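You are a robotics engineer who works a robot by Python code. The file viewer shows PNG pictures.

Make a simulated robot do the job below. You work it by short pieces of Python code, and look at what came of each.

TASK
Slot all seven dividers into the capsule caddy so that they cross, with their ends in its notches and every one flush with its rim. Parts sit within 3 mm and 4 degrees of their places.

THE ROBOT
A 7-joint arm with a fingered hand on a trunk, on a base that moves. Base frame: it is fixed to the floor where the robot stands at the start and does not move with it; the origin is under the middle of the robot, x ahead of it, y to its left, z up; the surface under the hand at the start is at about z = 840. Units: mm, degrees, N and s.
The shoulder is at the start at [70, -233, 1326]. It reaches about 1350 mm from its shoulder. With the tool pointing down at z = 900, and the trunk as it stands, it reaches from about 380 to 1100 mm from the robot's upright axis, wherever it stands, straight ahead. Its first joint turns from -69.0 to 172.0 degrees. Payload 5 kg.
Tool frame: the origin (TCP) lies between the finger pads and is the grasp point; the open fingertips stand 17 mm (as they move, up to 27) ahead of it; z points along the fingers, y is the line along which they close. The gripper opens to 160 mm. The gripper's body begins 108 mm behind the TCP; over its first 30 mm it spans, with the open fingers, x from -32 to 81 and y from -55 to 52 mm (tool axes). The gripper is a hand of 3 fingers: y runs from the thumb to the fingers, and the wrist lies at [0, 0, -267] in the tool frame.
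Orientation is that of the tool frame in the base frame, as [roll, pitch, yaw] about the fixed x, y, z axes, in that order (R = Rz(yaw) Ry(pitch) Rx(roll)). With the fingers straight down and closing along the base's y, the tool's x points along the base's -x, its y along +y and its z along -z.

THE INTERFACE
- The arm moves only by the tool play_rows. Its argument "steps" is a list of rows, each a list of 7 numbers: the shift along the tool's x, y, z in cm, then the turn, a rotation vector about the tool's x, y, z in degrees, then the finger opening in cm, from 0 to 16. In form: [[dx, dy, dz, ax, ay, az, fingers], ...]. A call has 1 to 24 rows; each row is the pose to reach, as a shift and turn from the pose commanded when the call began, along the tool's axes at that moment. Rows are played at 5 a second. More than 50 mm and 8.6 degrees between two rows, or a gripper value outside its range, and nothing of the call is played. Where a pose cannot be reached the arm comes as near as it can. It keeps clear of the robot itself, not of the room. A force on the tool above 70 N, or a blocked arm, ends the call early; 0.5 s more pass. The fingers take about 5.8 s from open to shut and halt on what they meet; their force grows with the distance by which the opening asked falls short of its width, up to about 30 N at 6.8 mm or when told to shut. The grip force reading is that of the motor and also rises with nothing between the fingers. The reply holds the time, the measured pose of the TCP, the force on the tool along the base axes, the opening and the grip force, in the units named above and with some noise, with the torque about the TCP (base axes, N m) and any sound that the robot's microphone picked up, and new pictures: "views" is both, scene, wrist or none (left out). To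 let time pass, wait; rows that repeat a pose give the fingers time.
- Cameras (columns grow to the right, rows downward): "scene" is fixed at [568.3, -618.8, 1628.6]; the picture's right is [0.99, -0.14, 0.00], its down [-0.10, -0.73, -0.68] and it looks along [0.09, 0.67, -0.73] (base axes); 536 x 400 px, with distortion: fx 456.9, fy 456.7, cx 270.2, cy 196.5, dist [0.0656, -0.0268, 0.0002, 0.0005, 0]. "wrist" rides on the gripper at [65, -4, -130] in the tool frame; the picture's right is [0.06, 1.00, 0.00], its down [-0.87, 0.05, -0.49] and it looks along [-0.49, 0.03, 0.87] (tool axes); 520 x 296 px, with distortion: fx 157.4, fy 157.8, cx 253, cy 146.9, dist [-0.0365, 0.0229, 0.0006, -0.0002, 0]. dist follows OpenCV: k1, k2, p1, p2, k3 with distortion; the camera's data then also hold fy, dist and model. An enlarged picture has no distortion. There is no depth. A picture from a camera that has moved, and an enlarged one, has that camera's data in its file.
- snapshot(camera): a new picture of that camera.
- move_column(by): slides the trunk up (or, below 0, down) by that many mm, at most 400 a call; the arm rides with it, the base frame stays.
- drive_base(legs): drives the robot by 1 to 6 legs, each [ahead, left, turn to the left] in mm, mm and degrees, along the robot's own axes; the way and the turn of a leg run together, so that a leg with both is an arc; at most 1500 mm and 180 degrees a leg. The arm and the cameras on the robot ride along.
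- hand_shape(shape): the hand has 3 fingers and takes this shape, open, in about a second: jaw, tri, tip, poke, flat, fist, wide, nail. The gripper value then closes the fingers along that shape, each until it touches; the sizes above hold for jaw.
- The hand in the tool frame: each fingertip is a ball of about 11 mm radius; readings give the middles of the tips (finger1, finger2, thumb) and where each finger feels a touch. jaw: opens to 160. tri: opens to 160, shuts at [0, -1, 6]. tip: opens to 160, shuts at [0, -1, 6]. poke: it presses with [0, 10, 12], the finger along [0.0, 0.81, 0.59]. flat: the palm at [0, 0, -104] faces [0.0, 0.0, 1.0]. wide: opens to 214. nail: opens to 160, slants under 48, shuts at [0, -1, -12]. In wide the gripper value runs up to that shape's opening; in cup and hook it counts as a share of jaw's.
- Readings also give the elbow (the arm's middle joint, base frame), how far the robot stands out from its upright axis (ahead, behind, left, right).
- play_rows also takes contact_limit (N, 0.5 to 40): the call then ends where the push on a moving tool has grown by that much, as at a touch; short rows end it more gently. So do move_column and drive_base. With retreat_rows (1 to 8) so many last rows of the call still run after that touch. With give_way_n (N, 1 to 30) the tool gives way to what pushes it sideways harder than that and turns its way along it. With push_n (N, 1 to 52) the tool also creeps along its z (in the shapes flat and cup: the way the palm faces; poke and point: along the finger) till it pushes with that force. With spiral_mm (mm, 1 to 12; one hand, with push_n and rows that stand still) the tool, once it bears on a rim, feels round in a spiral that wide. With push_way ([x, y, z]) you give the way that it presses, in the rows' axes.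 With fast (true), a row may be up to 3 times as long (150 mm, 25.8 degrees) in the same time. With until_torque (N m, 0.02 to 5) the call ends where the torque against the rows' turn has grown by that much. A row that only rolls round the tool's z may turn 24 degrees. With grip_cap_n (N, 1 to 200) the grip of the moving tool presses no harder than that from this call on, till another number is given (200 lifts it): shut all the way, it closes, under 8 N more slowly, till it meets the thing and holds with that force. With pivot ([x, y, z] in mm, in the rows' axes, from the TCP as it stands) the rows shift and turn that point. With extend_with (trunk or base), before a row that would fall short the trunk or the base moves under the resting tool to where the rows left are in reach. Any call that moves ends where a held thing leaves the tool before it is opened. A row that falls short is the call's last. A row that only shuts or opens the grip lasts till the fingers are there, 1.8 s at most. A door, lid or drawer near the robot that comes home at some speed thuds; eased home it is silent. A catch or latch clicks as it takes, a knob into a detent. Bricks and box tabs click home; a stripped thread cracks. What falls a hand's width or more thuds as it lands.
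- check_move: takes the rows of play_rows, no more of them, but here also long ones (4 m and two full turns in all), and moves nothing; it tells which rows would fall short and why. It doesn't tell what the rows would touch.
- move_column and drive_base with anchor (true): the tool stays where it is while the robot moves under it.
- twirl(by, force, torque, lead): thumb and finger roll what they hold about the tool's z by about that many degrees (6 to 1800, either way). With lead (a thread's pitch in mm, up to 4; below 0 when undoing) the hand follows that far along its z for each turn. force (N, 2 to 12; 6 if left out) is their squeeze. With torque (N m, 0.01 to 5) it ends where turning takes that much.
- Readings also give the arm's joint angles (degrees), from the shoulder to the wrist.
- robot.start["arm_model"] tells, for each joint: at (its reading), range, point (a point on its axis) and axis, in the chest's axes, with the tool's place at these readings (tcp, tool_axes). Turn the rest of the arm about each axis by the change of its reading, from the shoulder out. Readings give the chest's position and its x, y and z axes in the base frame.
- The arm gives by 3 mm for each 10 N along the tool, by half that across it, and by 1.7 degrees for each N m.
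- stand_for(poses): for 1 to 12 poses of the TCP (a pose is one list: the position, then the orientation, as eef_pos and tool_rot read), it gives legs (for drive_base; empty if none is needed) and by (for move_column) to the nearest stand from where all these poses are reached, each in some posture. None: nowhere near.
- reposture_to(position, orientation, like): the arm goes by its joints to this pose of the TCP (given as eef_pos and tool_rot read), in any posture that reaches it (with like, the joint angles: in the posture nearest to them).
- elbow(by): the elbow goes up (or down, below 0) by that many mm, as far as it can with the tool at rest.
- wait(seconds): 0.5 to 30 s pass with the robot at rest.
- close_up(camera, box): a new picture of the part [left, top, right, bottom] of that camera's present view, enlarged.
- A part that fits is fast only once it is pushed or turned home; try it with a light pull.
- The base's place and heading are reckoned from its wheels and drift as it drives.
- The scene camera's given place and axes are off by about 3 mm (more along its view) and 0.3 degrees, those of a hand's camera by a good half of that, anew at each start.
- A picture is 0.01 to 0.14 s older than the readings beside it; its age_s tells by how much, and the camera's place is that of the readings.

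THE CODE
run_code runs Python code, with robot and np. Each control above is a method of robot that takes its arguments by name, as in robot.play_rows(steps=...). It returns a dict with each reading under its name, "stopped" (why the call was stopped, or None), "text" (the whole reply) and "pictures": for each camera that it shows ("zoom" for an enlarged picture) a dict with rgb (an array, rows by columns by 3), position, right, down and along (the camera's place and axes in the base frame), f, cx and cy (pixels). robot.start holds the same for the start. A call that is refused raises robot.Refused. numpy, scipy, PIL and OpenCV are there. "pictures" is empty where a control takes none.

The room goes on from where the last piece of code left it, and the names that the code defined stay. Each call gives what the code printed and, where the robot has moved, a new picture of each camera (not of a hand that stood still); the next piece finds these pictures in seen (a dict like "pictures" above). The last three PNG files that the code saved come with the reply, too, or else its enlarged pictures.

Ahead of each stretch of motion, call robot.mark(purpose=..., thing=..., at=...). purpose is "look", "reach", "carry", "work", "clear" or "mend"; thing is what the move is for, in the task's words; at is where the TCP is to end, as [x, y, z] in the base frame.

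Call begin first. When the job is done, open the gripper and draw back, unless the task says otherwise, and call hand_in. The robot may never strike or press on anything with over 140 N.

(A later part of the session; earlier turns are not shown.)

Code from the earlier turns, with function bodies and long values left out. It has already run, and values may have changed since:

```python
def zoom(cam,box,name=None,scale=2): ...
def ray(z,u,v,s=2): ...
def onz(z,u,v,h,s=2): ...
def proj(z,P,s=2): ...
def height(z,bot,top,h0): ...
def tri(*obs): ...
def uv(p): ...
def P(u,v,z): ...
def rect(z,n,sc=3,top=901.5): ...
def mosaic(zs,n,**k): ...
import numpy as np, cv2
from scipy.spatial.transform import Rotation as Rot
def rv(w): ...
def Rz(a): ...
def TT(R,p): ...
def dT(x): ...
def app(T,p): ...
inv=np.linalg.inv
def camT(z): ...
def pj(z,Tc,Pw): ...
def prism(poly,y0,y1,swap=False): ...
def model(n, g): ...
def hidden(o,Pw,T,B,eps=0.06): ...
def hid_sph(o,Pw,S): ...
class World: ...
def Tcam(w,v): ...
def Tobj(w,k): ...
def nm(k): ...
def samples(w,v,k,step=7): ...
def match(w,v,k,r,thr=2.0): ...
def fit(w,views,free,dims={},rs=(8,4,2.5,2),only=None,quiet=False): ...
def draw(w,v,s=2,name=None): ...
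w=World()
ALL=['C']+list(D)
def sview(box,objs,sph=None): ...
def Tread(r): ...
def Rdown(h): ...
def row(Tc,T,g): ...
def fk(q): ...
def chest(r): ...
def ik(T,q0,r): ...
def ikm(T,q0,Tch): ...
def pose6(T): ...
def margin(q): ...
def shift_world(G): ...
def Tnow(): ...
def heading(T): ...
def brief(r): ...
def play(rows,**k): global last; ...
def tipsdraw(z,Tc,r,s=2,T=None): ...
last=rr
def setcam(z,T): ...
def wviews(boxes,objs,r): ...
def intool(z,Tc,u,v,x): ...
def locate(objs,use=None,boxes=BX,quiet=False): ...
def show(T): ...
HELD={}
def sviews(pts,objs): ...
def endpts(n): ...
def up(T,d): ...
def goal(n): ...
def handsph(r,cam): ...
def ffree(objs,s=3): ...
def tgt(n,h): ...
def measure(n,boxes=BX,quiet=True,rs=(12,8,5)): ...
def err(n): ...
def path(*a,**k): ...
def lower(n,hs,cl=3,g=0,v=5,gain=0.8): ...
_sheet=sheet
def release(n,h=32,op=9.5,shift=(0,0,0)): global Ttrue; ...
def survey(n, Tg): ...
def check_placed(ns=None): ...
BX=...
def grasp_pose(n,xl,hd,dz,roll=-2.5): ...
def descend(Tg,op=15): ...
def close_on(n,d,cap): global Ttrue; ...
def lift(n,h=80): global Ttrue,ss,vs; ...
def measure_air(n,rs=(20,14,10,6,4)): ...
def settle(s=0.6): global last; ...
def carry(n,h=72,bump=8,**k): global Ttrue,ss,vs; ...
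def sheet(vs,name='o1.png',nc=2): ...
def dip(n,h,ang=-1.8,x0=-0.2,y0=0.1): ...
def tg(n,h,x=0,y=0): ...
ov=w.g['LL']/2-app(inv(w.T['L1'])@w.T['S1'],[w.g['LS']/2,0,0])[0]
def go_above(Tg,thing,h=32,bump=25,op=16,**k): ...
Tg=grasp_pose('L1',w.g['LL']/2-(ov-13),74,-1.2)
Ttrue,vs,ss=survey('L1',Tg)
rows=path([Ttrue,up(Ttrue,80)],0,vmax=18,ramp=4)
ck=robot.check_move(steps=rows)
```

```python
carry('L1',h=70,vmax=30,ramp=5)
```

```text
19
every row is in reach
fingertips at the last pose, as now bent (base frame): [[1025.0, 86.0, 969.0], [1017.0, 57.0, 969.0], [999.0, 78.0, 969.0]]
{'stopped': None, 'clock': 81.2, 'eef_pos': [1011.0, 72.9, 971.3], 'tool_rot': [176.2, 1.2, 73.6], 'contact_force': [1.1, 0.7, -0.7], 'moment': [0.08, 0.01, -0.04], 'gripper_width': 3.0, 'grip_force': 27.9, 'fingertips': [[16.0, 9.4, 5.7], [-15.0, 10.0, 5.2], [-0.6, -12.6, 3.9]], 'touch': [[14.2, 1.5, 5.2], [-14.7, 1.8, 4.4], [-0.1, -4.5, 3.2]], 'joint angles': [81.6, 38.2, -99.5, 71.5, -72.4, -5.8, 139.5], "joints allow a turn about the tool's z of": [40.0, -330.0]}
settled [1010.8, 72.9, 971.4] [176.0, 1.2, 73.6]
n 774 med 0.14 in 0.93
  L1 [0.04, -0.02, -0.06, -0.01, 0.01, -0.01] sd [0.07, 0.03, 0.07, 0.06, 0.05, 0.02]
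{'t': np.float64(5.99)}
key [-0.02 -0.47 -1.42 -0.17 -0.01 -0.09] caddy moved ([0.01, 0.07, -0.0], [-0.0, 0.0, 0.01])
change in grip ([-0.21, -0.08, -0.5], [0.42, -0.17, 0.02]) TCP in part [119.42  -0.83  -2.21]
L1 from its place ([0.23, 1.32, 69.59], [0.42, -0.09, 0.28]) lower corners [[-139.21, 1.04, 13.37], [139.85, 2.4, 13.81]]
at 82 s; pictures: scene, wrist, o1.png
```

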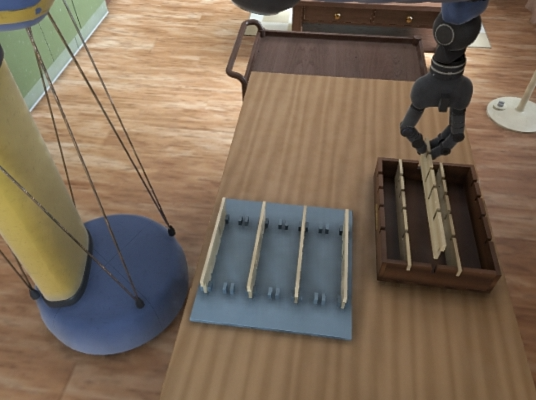

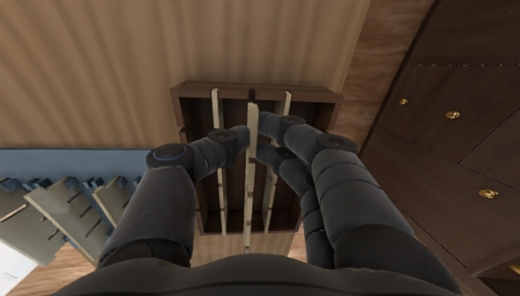

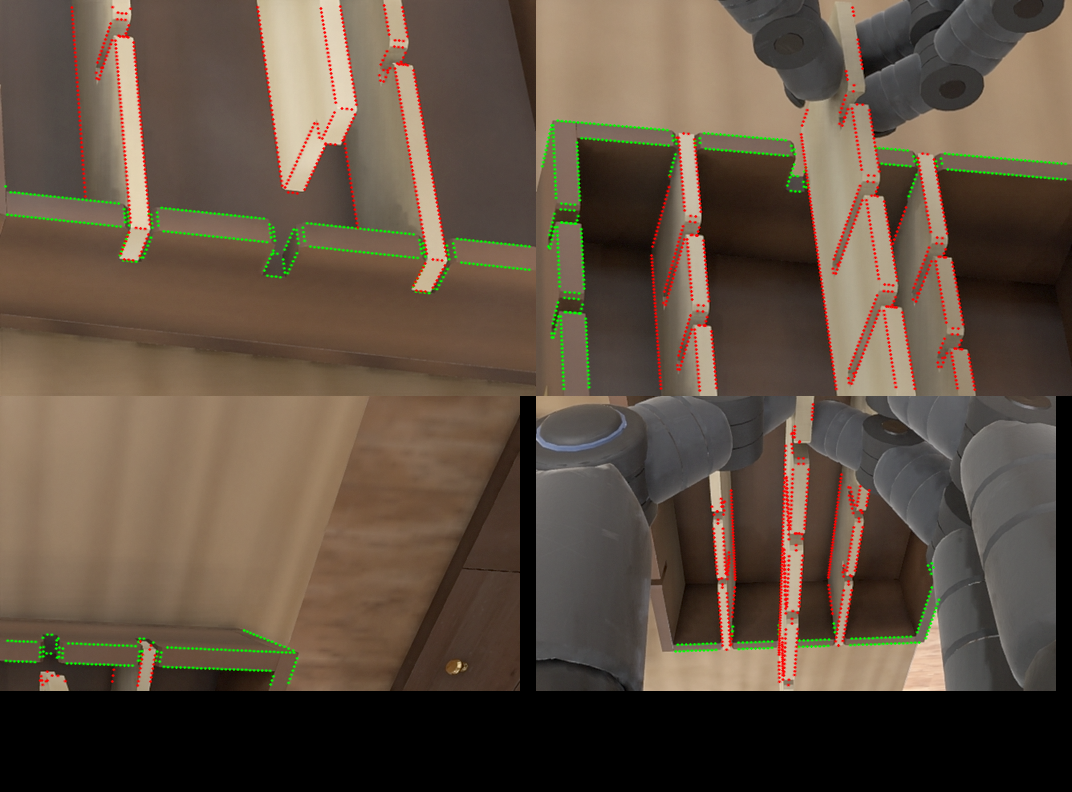

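```python
lower('L1',[60,43],gain=0.85,v=4,cl=2.5);Ttrue,vs,ss=measure('L1')
```

```text
{'stopped': None, 'clock': 83.8, 'eef_pos': [1013.3, 73.3, 946.9], 'tool_rot': [175.6, 1.6, 73.5], 'contact_force': [0.1, 0.5, -0.7], 'moment': [0.07, -0.01, -0.01], 'gripper_width': 3.2, 'grip_force': 27.8, 'fingertips': [[16.0, 9.4, 5.7], [-15.0, 10.0, 5.2], [-0.6, -12.6, 3.9]], 'touch': [[15.0, 2.4, 5.0], [-14.2, 2.2, 5.1], [0.7, -3.7, 4.4]], 'joint angles': [80.0, 37.5, -99.7, 70.0, -70.6, -7.0, 138.7], "joints allow a turn about the tool's z of": [40.0, -330.0]}
n 755 med 0.12 in 0.94
  L1 [0.02, -0.02, -0.05, -0.02, 0.02, -0.01] sd [0.07, 0.03, 0.07, 0.05, 0.05, 0.02]
{'t': np.float64(6.0)}
key [ 0.22  0.19 -0.9  -0.05  0.08 -0.1 ] caddy moved ([0.0, -0.0, -0.0], [-0.0, 0.0, -0.0])
change in grip ([0.04, 0.22, 0.36], [-0.08, 0.2, -0.13]) TCP in part [119.39  -0.78  -2.16]
L1 from its place ([0.81, -1.18, 45.83], [-0.12, 0.39, 0.13]) lower corners [[-139.1, -1.61, -9.21], [139.96, -1.0, -11.12]]
at 84 s; pictures: scene, wrist, o1.png
```

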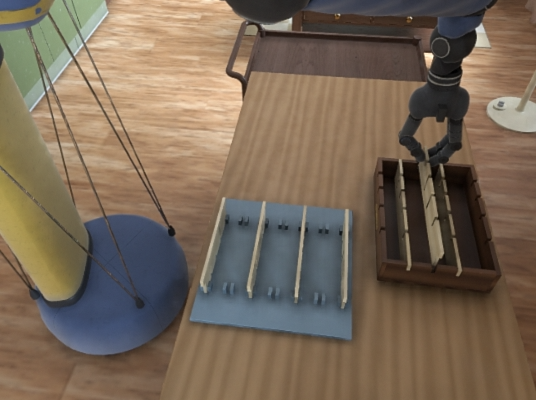

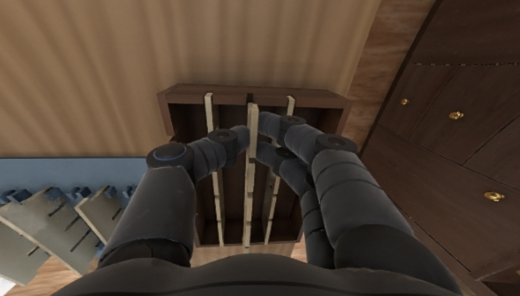

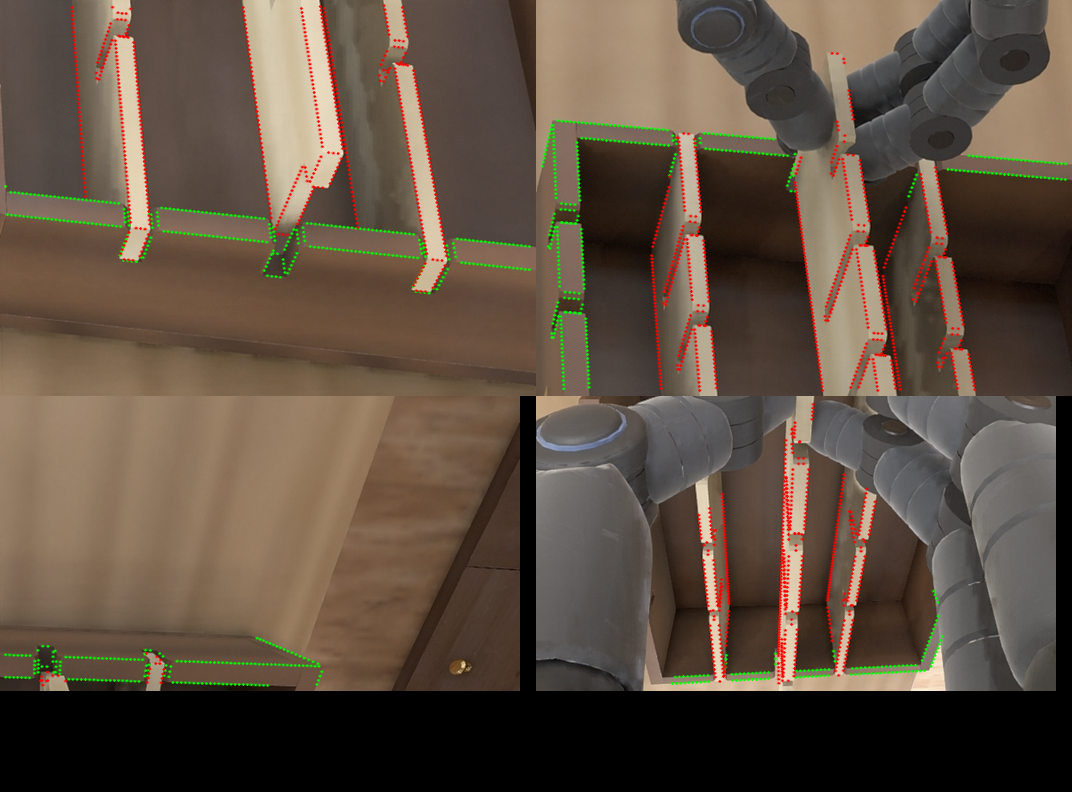

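```python
lower('L1',[42,22],gain=0.65,v=4,cl=2.5);Ttrue,vs,ss=measure('L1')
```

```text
{'stopped': "stopped in row 5: the force on the tool changed by as much as was asked; the commanded pose now lies on the row's line, as far along as the tool got", 'clock': 85.2, 'eef_pos': [1011.9, 73.8, 940.5], 'tool_rot': [175.6, 1.1, 73.3], 'contact_force': [0.6, 0.0, -1.6], 'moment': [0.11, -0.01, 0.0], 'gripper_width': 3.2, 'grip_force': 28.0, 'fingertips': [[16.0, 9.4, 5.7], [-15.0, 10.0, 5.2], [-0.6, -12.6, 3.9]], 'touch': [[15.3, 2.4, 5.3], [-15.4, 1.6, 4.8], [-0.1, -3.8, 4.2]], 'joint angles': [79.2, 37.5, -99.2, 69.5, -70.0, -6.9, 138.3], "joints allow a turn about the tool's z of": [40.0, -330.0], 'stopped in row 5': "the force on the tool changed by as much as was asked; the commanded pose now lies on the row's line, as far along as the tool got"}
n 726 med 0.12 in 0.94
  L1 [0.02, -0.02, -0.03, -0.01, -0.01, -0.0] sd [0.07, 0.03, 0.08, 0.06, 0.05, 0.02]
{'t': np.float64(6.0)}
key [ 1.83 -0.26  0.92 -0.04 -0.04 -0.09] caddy moved ([0.01, 0.02, 0.0], [0.0, 0.0, -0.0])
change in grip ([0.0, 0.06, 0.05], [-0.03, -0.01, -0.03]) TCP in part [119.39  -0.78  -2.23]
L1 from its place ([0.41, -0.54, 36.72], [-0.07, -0.12, -0.17]) lower corners [[-139.0, -0.19, -19.58], [140.06, -1.03, -18.98]]
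at 85 s; pictures: scene, wrist, o1.png
```

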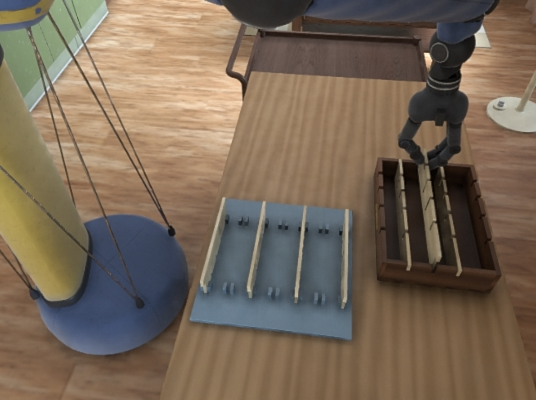

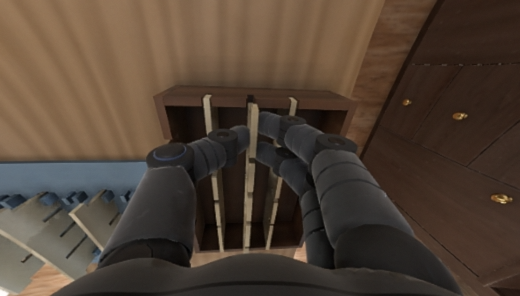

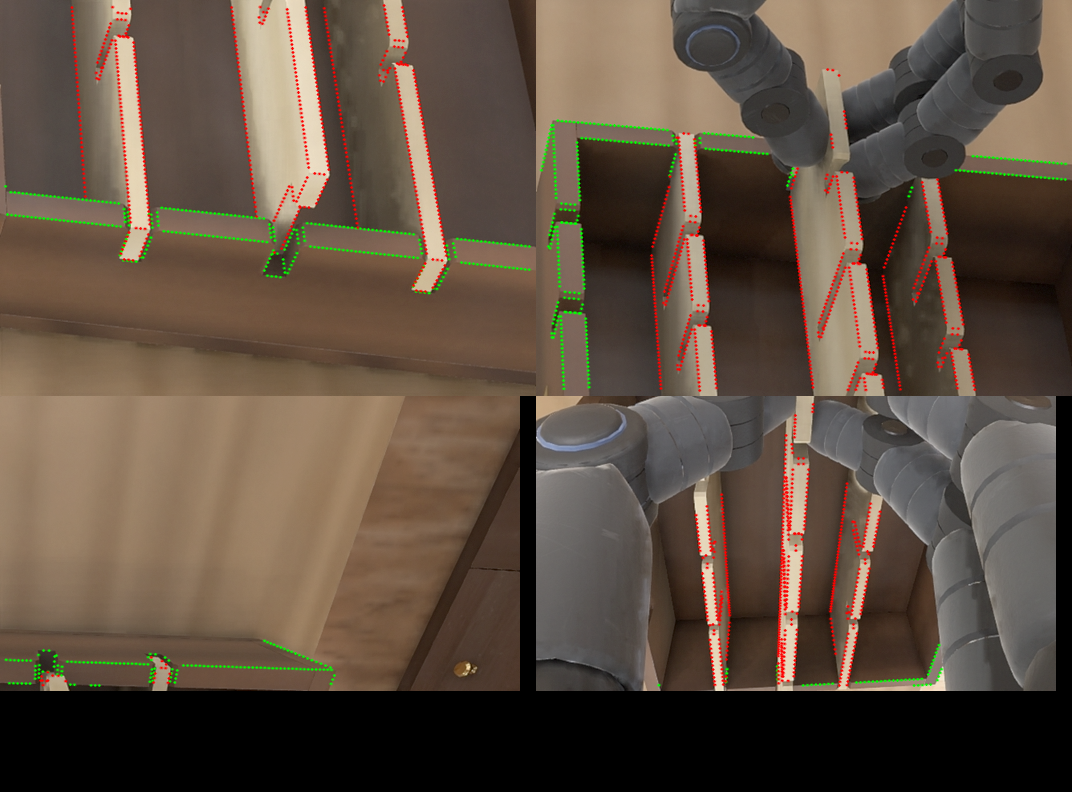

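```python
def lower(n,hs,cl=3,g=0,v=5,gain=0.8,off=(0,0,0,0,0,0)):
    d=inv(goal(n))@w.T[n];off=np.array(off,float);e=off+(np.r_[d[0,3],d[1,3],0,Rot.from_matrix(d[:3,:3]).as_rotvec(degrees=True)]-off)*(1-gain)
    rows=path([Ttrue]+[up(goal(n),h)@dT(e)@inv(HELD[n]) for h in hs],g,vmax=v,wmax=1,ramp=2);return play(rows,contact_limit=cl)
lower('L1',[35,21],gain=0.7,v=4,cl=3.5,off=(-0.4,0,0,0,0.2,0));Ttrue,vs,ss=measure('L1')
```

```text
{'stopped': None, 'clock': 86.8, 'eef_pos': [1011.6, 71.3, 922.6], 'tool_rot': [175.7, 1.4, 73.4], 'contact_force': [-0.2, 1.3, -0.6], 'moment': [0.04, -0.05, -0.01], 'gripper_width': 3.2, 'grip_force': 27.6, 'fingertips': [[16.0, 9.4, 5.7], [-15.0, 10.0, 5.2], [-0.6, -12.6, 3.9]], 'touch': [[14.9, 1.2, 5.1], [-15.3, 1.8, 4.4], [0.3, -4.9, 4.5]], 'joint angles': [78.1, 37.1, -99.4, 68.6, -69.2, -7.4, 137.9], "joints allow a turn about the tool's z of": [40.0, -330.0]}
n 690 med 0.14 in 0.95
  L1 [0.01, -0.01, -0.03, -0.02, 0.01, -0.0] sd [0.08, 0.03, 0.08, 0.06, 0.05, 0.02]
{'t': np.float64(5.99)}
key [ 0.27 -0.58 -1.45 -0.03 -0.03  0.02] caddy moved ([-0.02, -0.08, 0.0], [0.0, 0.0, -0.0])
change in grip ([0.16, -0.03, 0.29], [0.05, 0.14, 0.01]) TCP in part [119.23  -0.78  -2.22]
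L1 from its place ([-0.38, 0.72, 21.42], [0.02, 0.3, -0.14]) lower corners [[-140.21, 1.08, -33.86], [138.86, 0.39, -35.31]]
at 87 s; pictures: scene, wrist, o1.png
```

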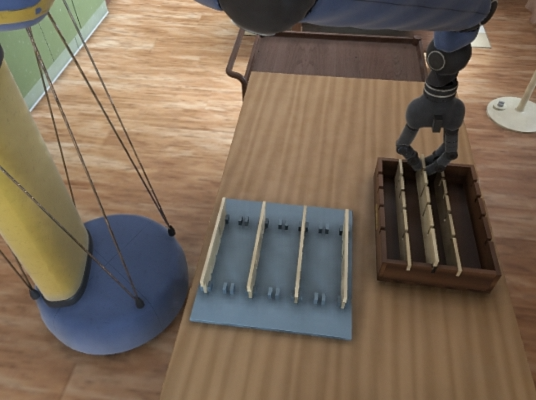

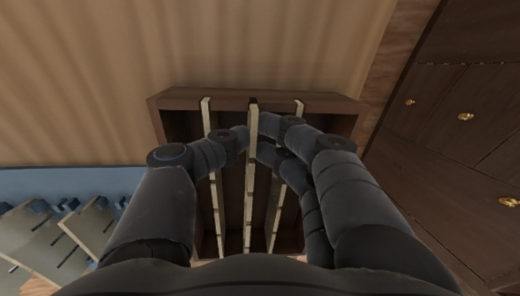

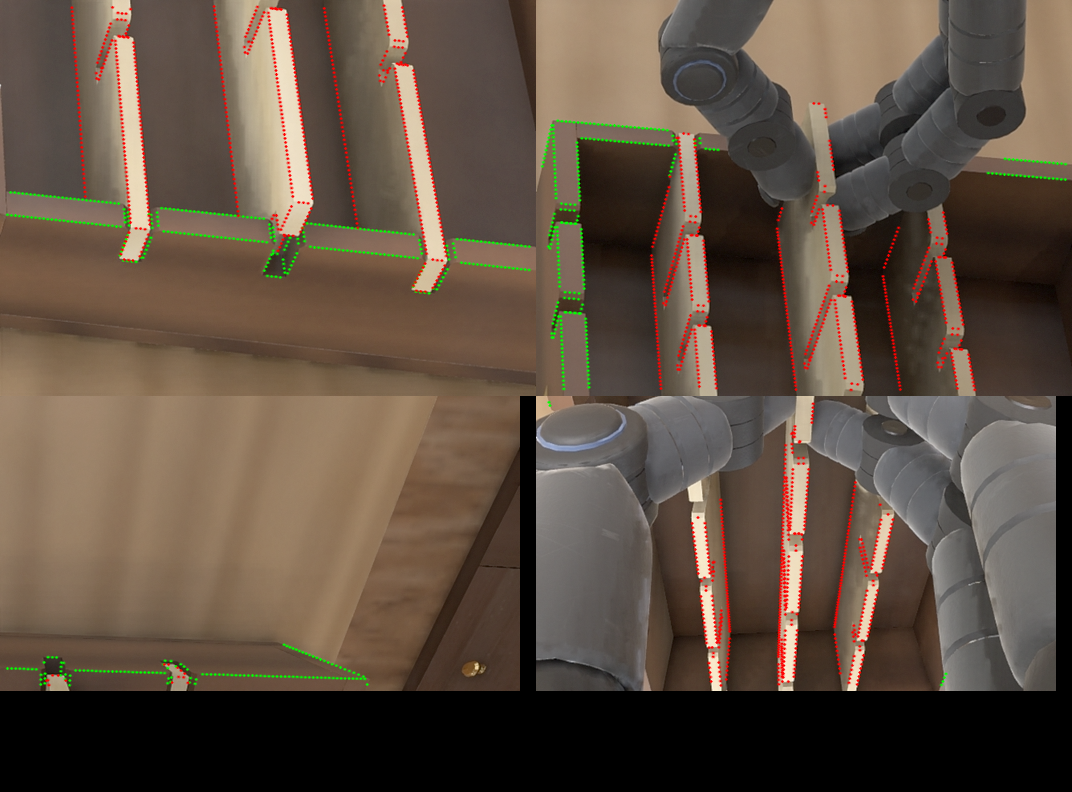

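```python
lower('L1',[19.5,15.3],gain=0.7,v=2,cl=3.5,off=(0.1,0,0,0,0.1,0));Ttrue,vs,ss=measure('L1')
```

```text
{'stopped': None, 'clock': 87.8, 'eef_pos': [1013.2, 72.1, 918.9], 'tool_rot': [175.7, 1.5, 73.3], 'contact_force': [-0.3, -1.4, 2.6], 'moment': [0.05, -0.02, -0.04], 'gripper_width': 3.2, 'grip_force': 28.2, 'fingertips': [[16.0, 9.4, 5.7], [-15.0, 10.0, 5.2], [-0.6, -12.6, 3.9]], 'touch': [[15.4, 3.4, 5.0], [-14.6, 1.9, 4.1], [0.0, -3.6, 3.8]], 'joint angles': [77.9, 36.8, -99.4, 68.0, -69.1, -7.4, 137.6], "joints allow a turn about the tool's z of": [40.0, -330.0]}
n 690 med 0.14 in 0.95
  L1 [0.0, -0.0, -0.03, -0.02, -0.01, 0.0] sd [0.08, 0.03, 0.08, 0.06, 0.05, 0.02]
{'t': np.float64(6.0)}
key [-0.22  0.07 -1.22 -0.01  0.03 -0.05] caddy moved ([0.0, -0.01, 0.0], [0.0, 0.0, -0.0])
change in grip ([0.08, 0.42, 1.4], [0.03, 0.64, -0.19]) TCP in part [119.18  -0.8   -2.29]
L1 from its place ([0.27, 0.17, 19.4], [0.04, 1.03, -0.35]) lower corners [[-140.24, 1.06, -34.1], [138.78, -0.63, -39.09]]
at 88 s; pictures: scene, wrist, o1.png
```

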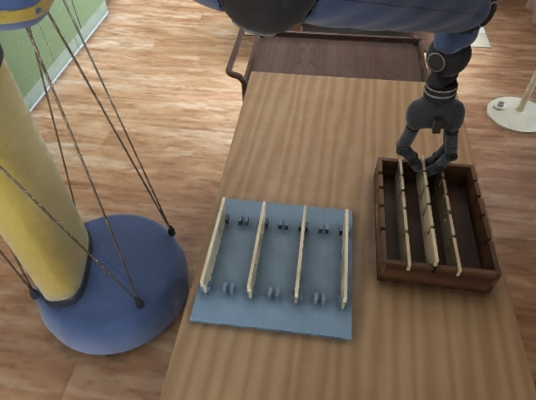

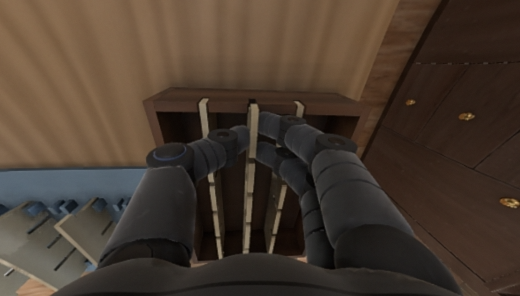

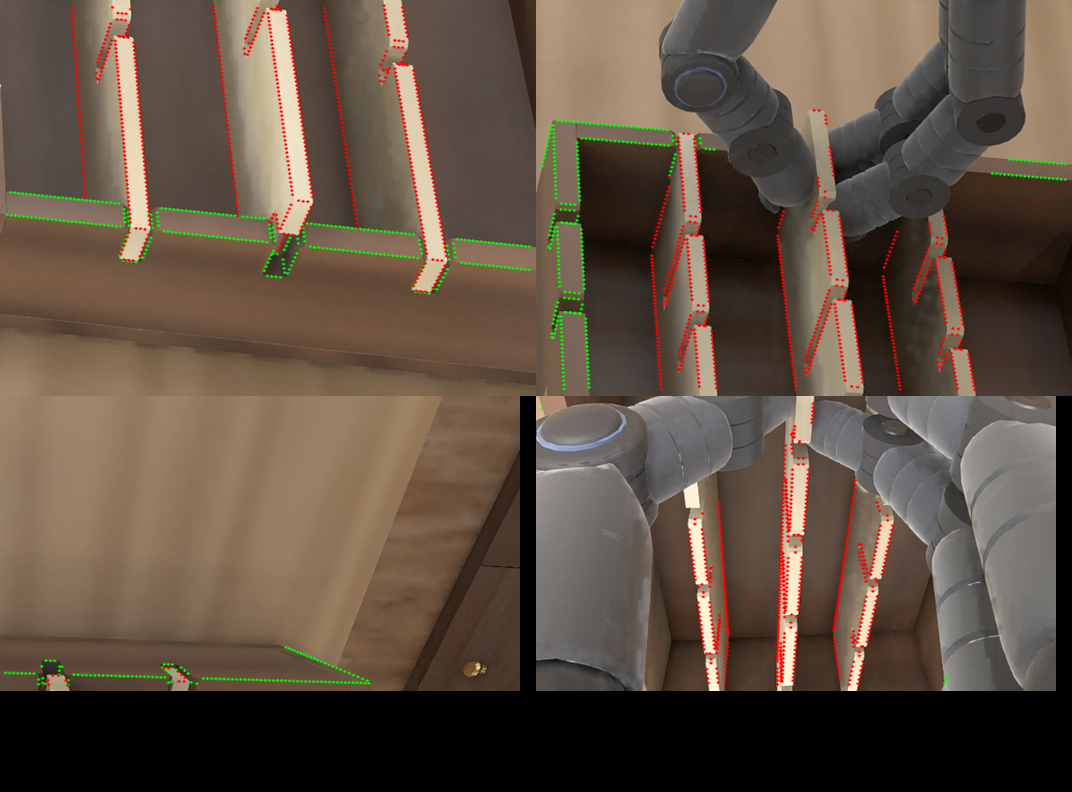

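```python
robot.mark(purpose='clear',thing='third long divider',at=[float(a) for a in Ttrue[:3,3]])
play([[0,-0.03,-0.08,0,0,-0.2,1.6]]*3)
sc=sviews(list(app(w.T['C'],[[x,y,-10] for y in(-110,110) for x in (-10,)])),ALL)
w.T['L1']=goal('L1');_sheet(sc)
```

```text
{'stopped': None, 'clock': 88.9, 'eef_pos': [1010.9, 72.3, 919.8], 'tool_rot': [175.8, 1.3, 73.9], 'contact_force': [0.2, -0.8, -0.1], 'mean force': [-0.22, -0.31, 0.12], 'moment': [0.01, -0.03, 0.01], 'gripper_width': 16.3, 'grip_force': 0.0, 'fingertips': [[15.4, 18.7, 5.9], [-15.0, 18.2, 6.2], [0.0, -20.1, 4.9]], 'touch': [[21.5, 18.3, 14.1], None, None], 'joint angles': [77.9, 36.9, -99.4, 68.2, -69.0, -7.4, 137.2], "joints allow a turn about the tool's z of": [40.0, -330.0]}
at 89 s; pictures: scene, wrist, o1.png
```

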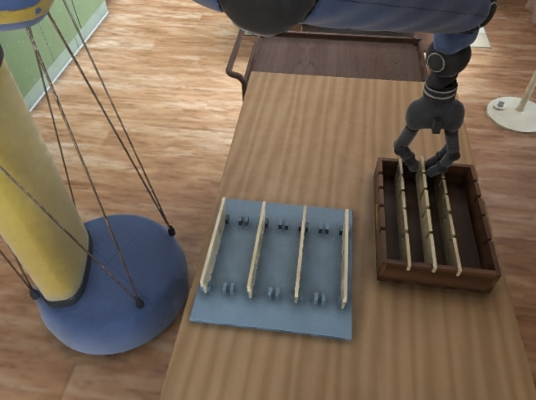

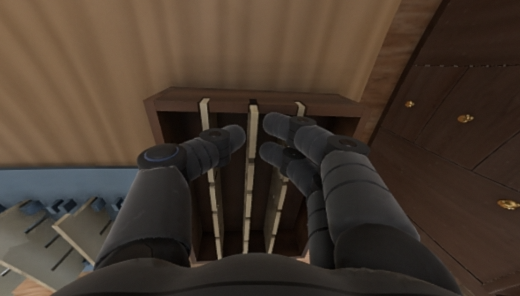

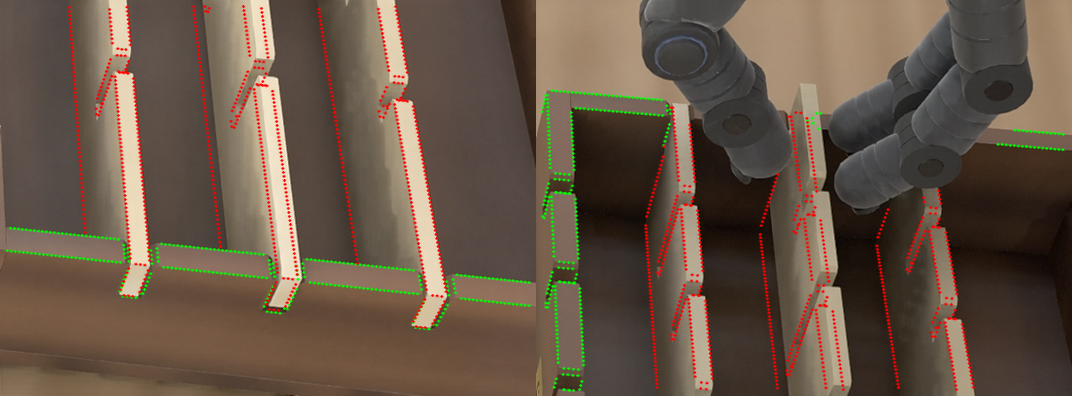

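```python
w.T['L1']=goal('L1')@dT(np.array([-2,0,9.5,0,-3,0]))
sc=sviews(list(app(w.T['C'],[[-10,y,-10] for y in(-110,0,110)])),ALL)
fit(w,sc,{'L1':[3,2]},rs=(12,8,5,3,2),only=['L1'],quiet=True)
vs,Ttrue=locate(ALL,['C','L2','L3'],BX)
fit(w,sc+vs,{'L1':[2,1]},rs=(5,3,2),only=['L1']);err('L1')
d=inv(goal('L1'))@w.T['L1'];tb=app(d,[[-148,0,-17.6],[148,0,-17.6]]);print('tab bottoms',tb)
_sheet([sc[0],sc[2],vs[5],vs[2]],'o2.png')
assert abs(tb[1,1])<1.5 and -4<tb[1,2]<3
Tg=w.T['L1']@TT(Rdown(0)@rv([-3,0,0]),[110,0,-0.3])
print(show(inv(Ttrue)@Tg))
robot.mark(purpose='mend',thing='third long divider, wedged high',at=[float(a) for a in Tg[:3,3]])
Tm=TT(Tg[:3,:3],[*Tg[:2,3],Ttrue[2,3]+0.5])
rows=path([Ttrue,Tm,Tg],13,vmax=5,wmax=1,ramp=2);play(rows+[rows[-1][:6]+[0.0]]*3,grip_cap_n=15)
HELD['L1']=inv(Tg)@w.T['L1']
Ttrue,vs,ss=measure('L1')
```

```text
n 650 med 0.14 in 0.91
  k35 [1.34, -1.44, -0.16, -0.16, 0.02, 0.07] sd [0.18, 0.12, 0.07, 0.04, 0.05, 0.04]
n 786 med 0.12 in 0.95
  L1 [0.16, -0.07, -0.19, 0.04, -0.02, 0.0] sd [0.06, 0.03, 0.07, 0.06, 0.05, 0.02]
L1 from its place ([-1.78, 0.01, 9.75], [-0.55, -2.64, 0.13]) lower corners [[-138.58, -0.88, -52.62], [140.19, -0.17, -39.76]]
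tab bottoms [[-148.81   -0.53  -14.65]
 [ 146.88    0.22   -1.01]]
([-11.35, -0.93, 0.18], [0.71, 4.12, -0.29])
{'stopped': None, 'clock': 92.0, 'eef_pos': [1008.5, 62.0, 919.2], 'tool_rot': [176.1, -2.8, 74.2], 'contact_force': [-0.7, -0.4, -0.2], 'mean force': [0.0, -0.08, 0.31], 'moment': [0.03, -0.02, 0.0], 'gripper_width': 0.4, 'grip_force': 15.3, 'fingertips': [[14.9, 12.0, 5.8], [-15.2, 11.1, 7.5], [-0.3, -11.6, 5.7]], 'touch': [[15.1, 4.2, 6.0], [-15.8, 3.4, 5.9], [0.5, -2.8, 5.7]], 'joint angles': [76.9, 39.8, -97.7, 69.3, -66.6, -4.9, 134.7], "joints allow a turn about the tool's z of": [40.0, -330.0]}
n 678 med 0.11 in 0.95
  L1 [-0.02, 0.01, -0.0, -0.02, 0.01, -0.01] sd [0.07, 0.03, 0.08, 0.07, 0.06, 0.02]
{'t': np.float64(6.0)}
key [-0.02 -0.38  0.43 -0.07  0.   -0.09] caddy moved ([0.01, 0.01, 0.0], [0.0, 0.0, -0.0])
change in grip ([0.3, -0.57, -1.96], [1.24, 0.16, -0.11]) TCP in part [109.69   0.81   1.95]
L1 from its place ([-1.67, -0.44, 6.84], [0.38, -2.56, -0.09]) lower corners [[-138.56, 0.17, -55.34], [140.23, -0.29, -42.86]]
at 92 s; pictures: scene, wrist, o2.png, o1.png
```

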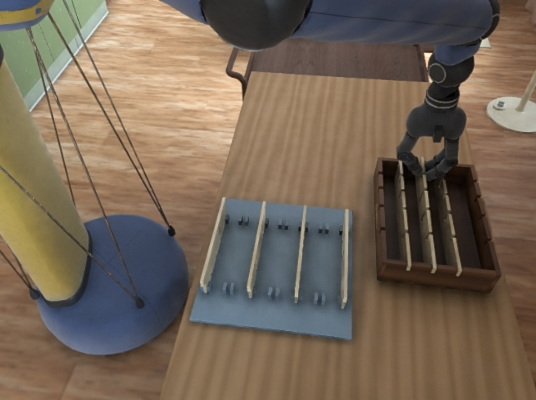

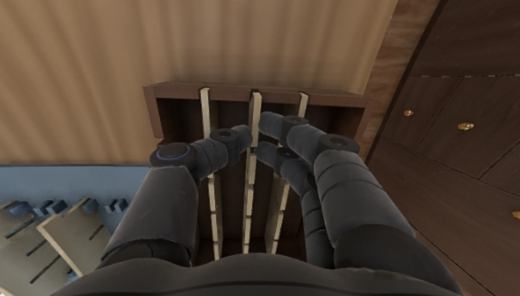

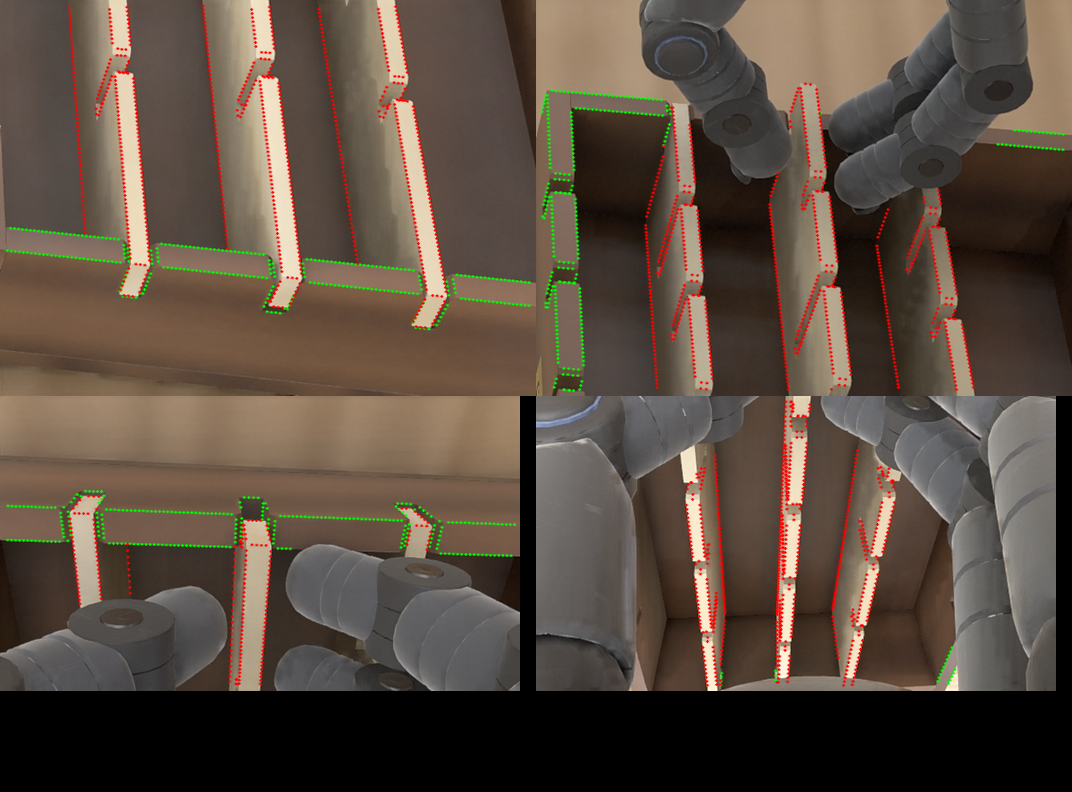

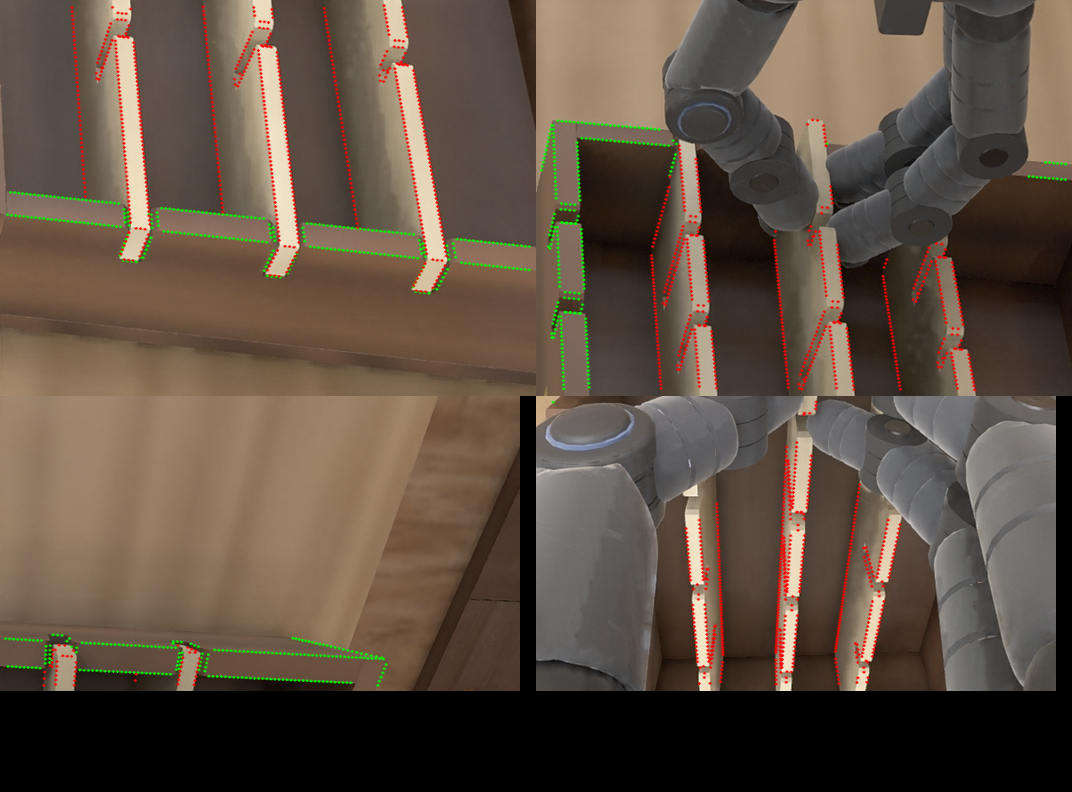

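```python
robot.mark(purpose='mend',thing='third long divider, pressed home',at=[float(a) for a in tg('L1',0)[:3,3]])
rows=path([Ttrue,tg('L1',0,-0.5,-0.1)],0,vmax=3,wmax=0.7,ramp=2);play(rows,contact_limit=8)
Ttrue,vs,ss=measure('L1')
```

```text
{'stopped': "stopped in row 4: the force on the tool changed by as much as was asked; the commanded pose now lies on the row's line, as far along as the tool got", 'clock': 93.3, 'eef_pos': [1008.7, 62.1, 919.3], 'tool_rot': [176.0, -1.7, 74.2], 'contact_force': [-3.1, -1.2, 0.9], 'moment': [0.06, 0.01, 0.05], 'gripper_width': 0.8, 'grip_force': 14.5, 'fingertips': [[14.7, 11.5, 6.3], [-14.9, 11.0, 5.9], [-0.3, -11.6, 5.7]], 'touch': [[14.9, 2.5, 5.5], [-16.2, 2.6, 5.9], [0.0, -2.1, 5.6]], 'joint angles': [77.0, 39.2, -97.9, 69.0, -67.2, -5.7, 135.1], "joints allow a turn about the tool's z of": [40.0, -330.0], 'stopped in row 4': "the force on the tool changed by as much as was asked; the commanded pose now lies on the row's line, as far along as the tool got"}
n 685 med 0.11 in 0.95
  L1 [-0.03, 0.01, 0.01, -0.02, 0.02, -0.01] sd [0.07, 0.03, 0.08, 0.07, 0.06, 0.02]
{'t': np.float64(6.0)}
key [0.04 0.05 0.01 0.   0.01 0.03] caddy moved ([-0.01, 0.0, 0.0], [-0.0, 0.0, 0.0])
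change in grip ([-0.21, -0.04, -1.87], [0.4, -1.17, 0.09]) TCP in part [109.96   0.7    1.56]
L1 from its place ([-1.81, -0.53, 7.52], [0.62, -2.72, -0.1]) lower corners [[-138.52, 0.35, -55.04], [140.23, -0.19, -41.79]]
at 93 s; pictures: scene, wrist, o1.png
```

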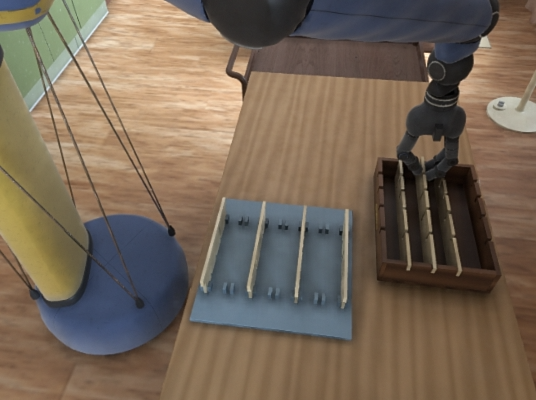

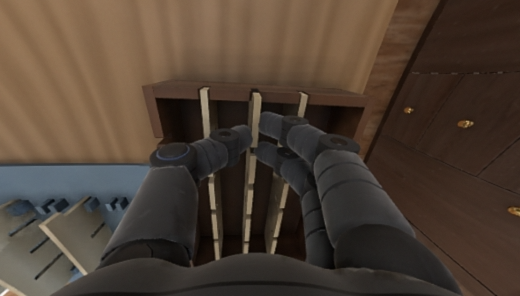

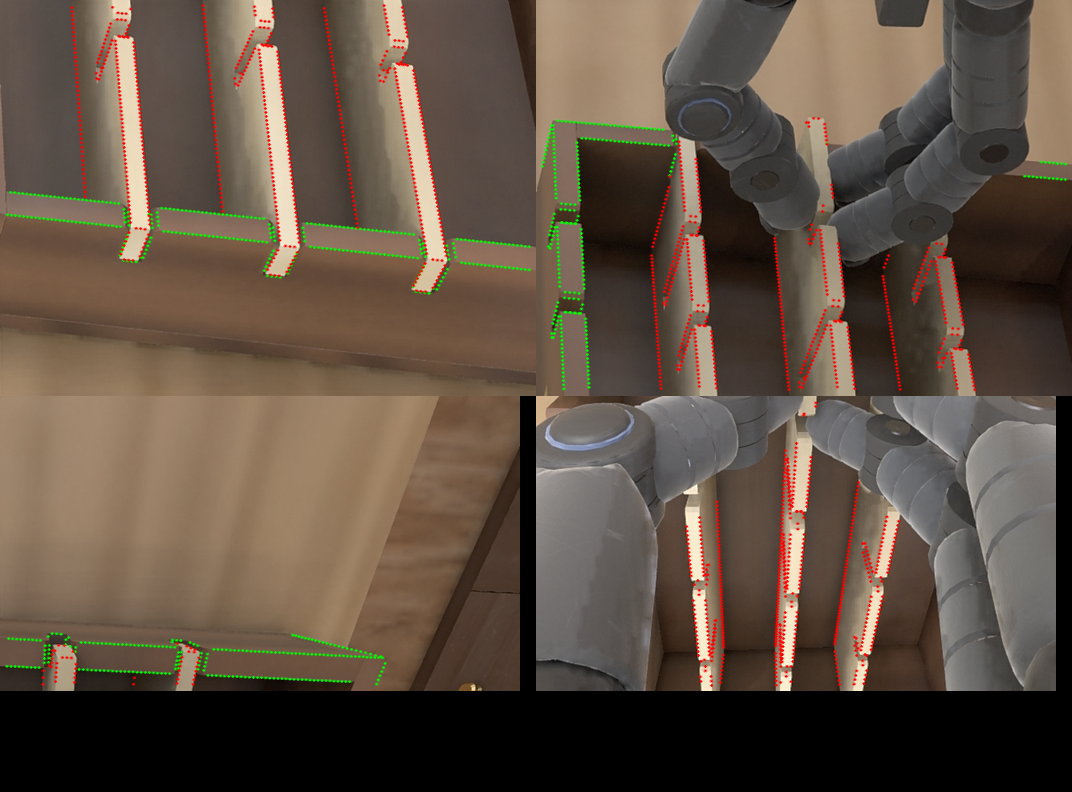

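```python
T1=goal('L1')@TT(np.eye(3),[-0.7,0.8,-1.0])@inv(goal('L1'))@Ttrue
T2=goal('L1')@TT(np.eye(3),[-1.2,0.3,0.3])@inv(HELD['L1'])@TT(rv([0,1.0,0]),[0,0,0])
print(show(inv(Ttrue)@T1),show(inv(Ttrue)@T2))
rows=path([Ttrue,T1,T2],0,vmax=2.5,wmax=0.7,ramp=2);play(rows,contact_limit=14)
HELD['L1']=TT(rv([0,-1.0,0]),[0,0,0])@HELD['L1']
Ttrue,vs,ss=measure('L1')
```

```text
([-0.73, -0.87, 0.92], [0.0, -0.0, -0.0]) ([0.43, -1.93, 12.36], [-0.62, -1.71, -0.31])
{'stopped': None, 'clock': 95.2, 'eef_pos': [1008.1, 64.0, 905.8], 'tool_rot': [175.3, 0.4, 74.4], 'contact_force': [1.2, -0.1, 0.2], 'moment': [0.03, -0.03, 0.01], 'gripper_width': 0.8, 'grip_force': 15.5, 'fingertips': [[14.9, 11.9, 5.5], [-14.9, 11.0, 5.9], [-0.2, -11.3, 5.0]], 'touch': [[15.5, 3.4, 6.5], [-16.2, 3.2, 5.6], [-0.6, -1.5, 5.0]], 'joint angles': [76.5, 38.2, -98.6, 68.8, -67.3, -7.8, 135.5], "joints allow a turn about the tool's z of": [40.0, -330.0]}
n 656 med 0.12 in 0.96
  L1 [-0.04, 0.01, 0.02, -0.02, 0.02, -0.01] sd [0.08, 0.03, 0.08, 0.06, 0.06, 0.02]
{'t': np.float64(6.01)}
key [-0.47  0.36 -0.86  0.02  0.02 -0.14] caddy moved ([0.0, 0.01, 0.0], [0.0, 0.0, -0.0])
change in grip ([0.16, 0.05, -0.71], [-0.12, -0.38, -0.17]) TCP in part [109.81   0.98   1.55]
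L1 from its place ([-0.02, 0.65, 0.09], [-0.13, -0.01, -0.01]) lower corners [[-139.54, 0.53, -55.93], [139.52, 0.51, -55.9]]
at 95 s; pictures: scene, wrist, o1.png
```

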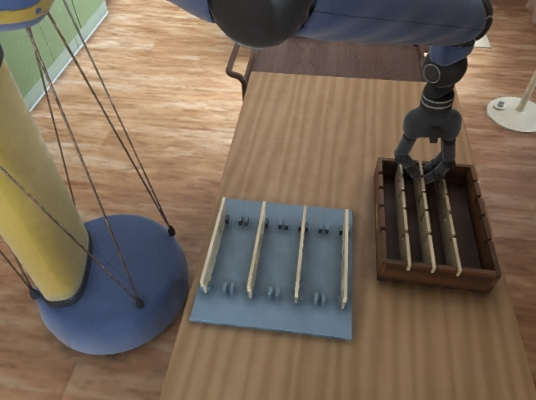

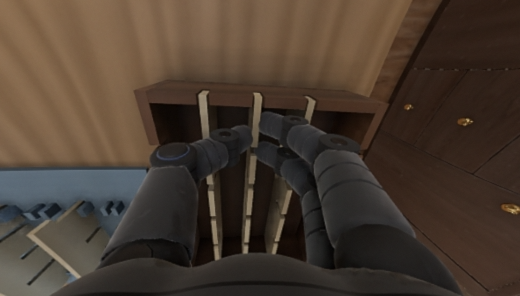

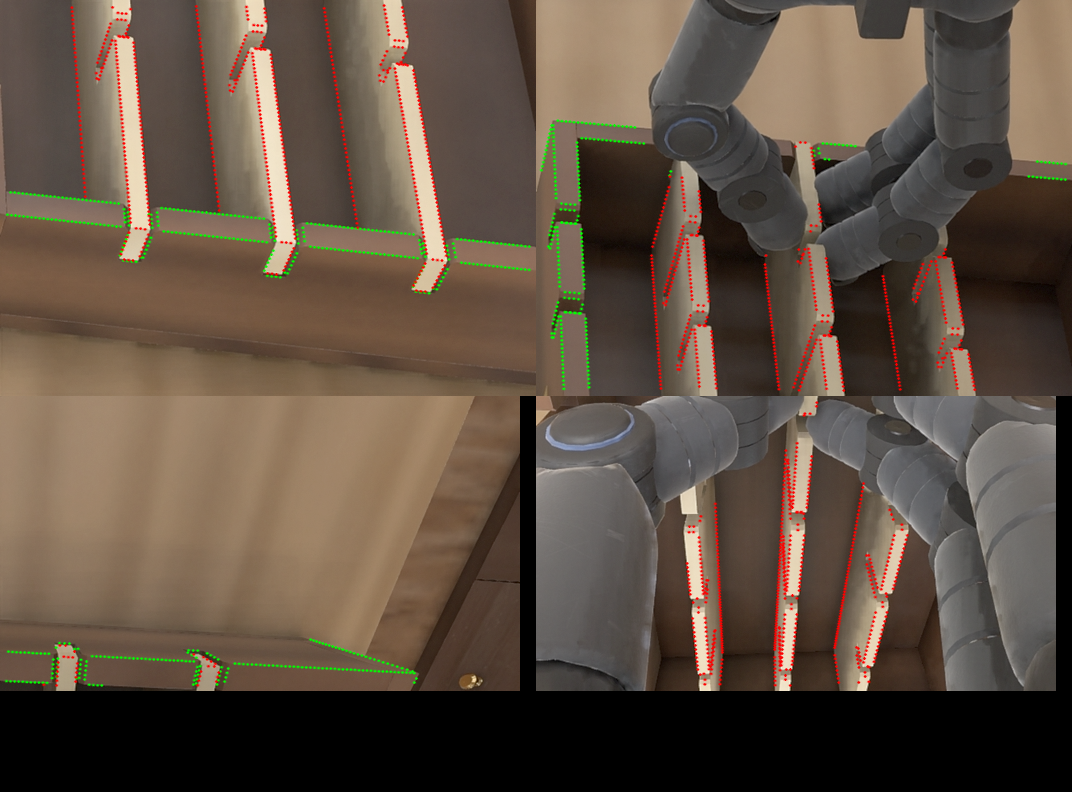

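```python
release('L1',op=12,shift=(-0.3,0.2,0))
Tg=grasp_pose('S4',11.5,74,0.3,roll=-3.3)
go_above(Tg,'first short divider')
sc=check_placed()
Ttrue,vs,ss=survey('S4',Tg);print('to go',show(inv(Ttrue)@Tg))
```

```text
{'stopped': None, 'clock': 97.8, 'eef_pos': [1007.1, 63.4, 939.5], 'tool_rot': [175.3, 0.4, 74.4], 'contact_force': [0.2, 1.0, 0.6], 'moment': [0.0, 0.0, -0.01], 'gripper_width': 14.2, 'grip_force': 0.0, 'fingertips': [[15.3, 19.2, 6.6], [-15.1, 18.7, 6.0], [0.3, -20.2, 5.6]], 'joint angles': [78.1, 39.2, -97.4, 70.8, -69.8, -7.8, 136.4], "joints allow a turn about the tool's z of": [40.0, -330.0]}
13
every row is in reach
fingertips at the last pose, as now bent (base frame): [[807.0, -122.0, 928.0], [798.0, -151.0, 929.0], [765.0, -126.0, 928.0]]
{'stopped': None, 'clock': 100.9, 'eef_pos': [784.7, -130.9, 935.9], 'tool_rot': [176.6, 0.3, 74.5], 'contact_force': [-0.5, 0.0, -0.5], 'moment': [0.0, -0.01, 0.0], 'gripper_width': 14.5, 'grip_force': 0.0, 'fingertips': [[15.3, 19.2, 6.6], [-15.1, 18.7, 6.0], [0.3, -20.2, 5.6]], 'joint angles': [75.3, 67.6, -98.7, 95.6, -65.8, -10.5, 131.7], "joints allow a turn about the tool's z of": [40.0, -310.0]}
settled [784.7, -131.1, 936.0] [176.6, 0.3, 74.5]
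L2 from its place ([-0.7, 0.28, 0.16], [0.01, 0.04, -0.12])
L3 from its place ([-0.75, 0.74, 0.21], [-0.02, 0.02, -0.02])
L1 from its place ([-0.16, 0.67, 0.25], [-0.03, 0.02, -0.02])
caddy ([0.02, -0.03, 0.03], [0.0, 0.0, 0.0])
key [ 0.37  0.56  0.5   0.09 -0.02 -0.1 ]
S1 ([0.09, -0.04, -0.01], [0.07, 0.0, -0.0])
S2 ([0.18, 0.03, 0.01], [-0.03, -0.0, 0.01])
S3 ([-0.33, -0.02, -0.01], [0.02, 0.0, -0.01])
S4 ([0.18, 0.04, 0.0], [-0.11, -0.0, -0.03])
to go ([0.78, -2.79, 32.34], [0.03, 0.22, 0.12])
at 102 s; pictures: scene, wrist, o1.png
```

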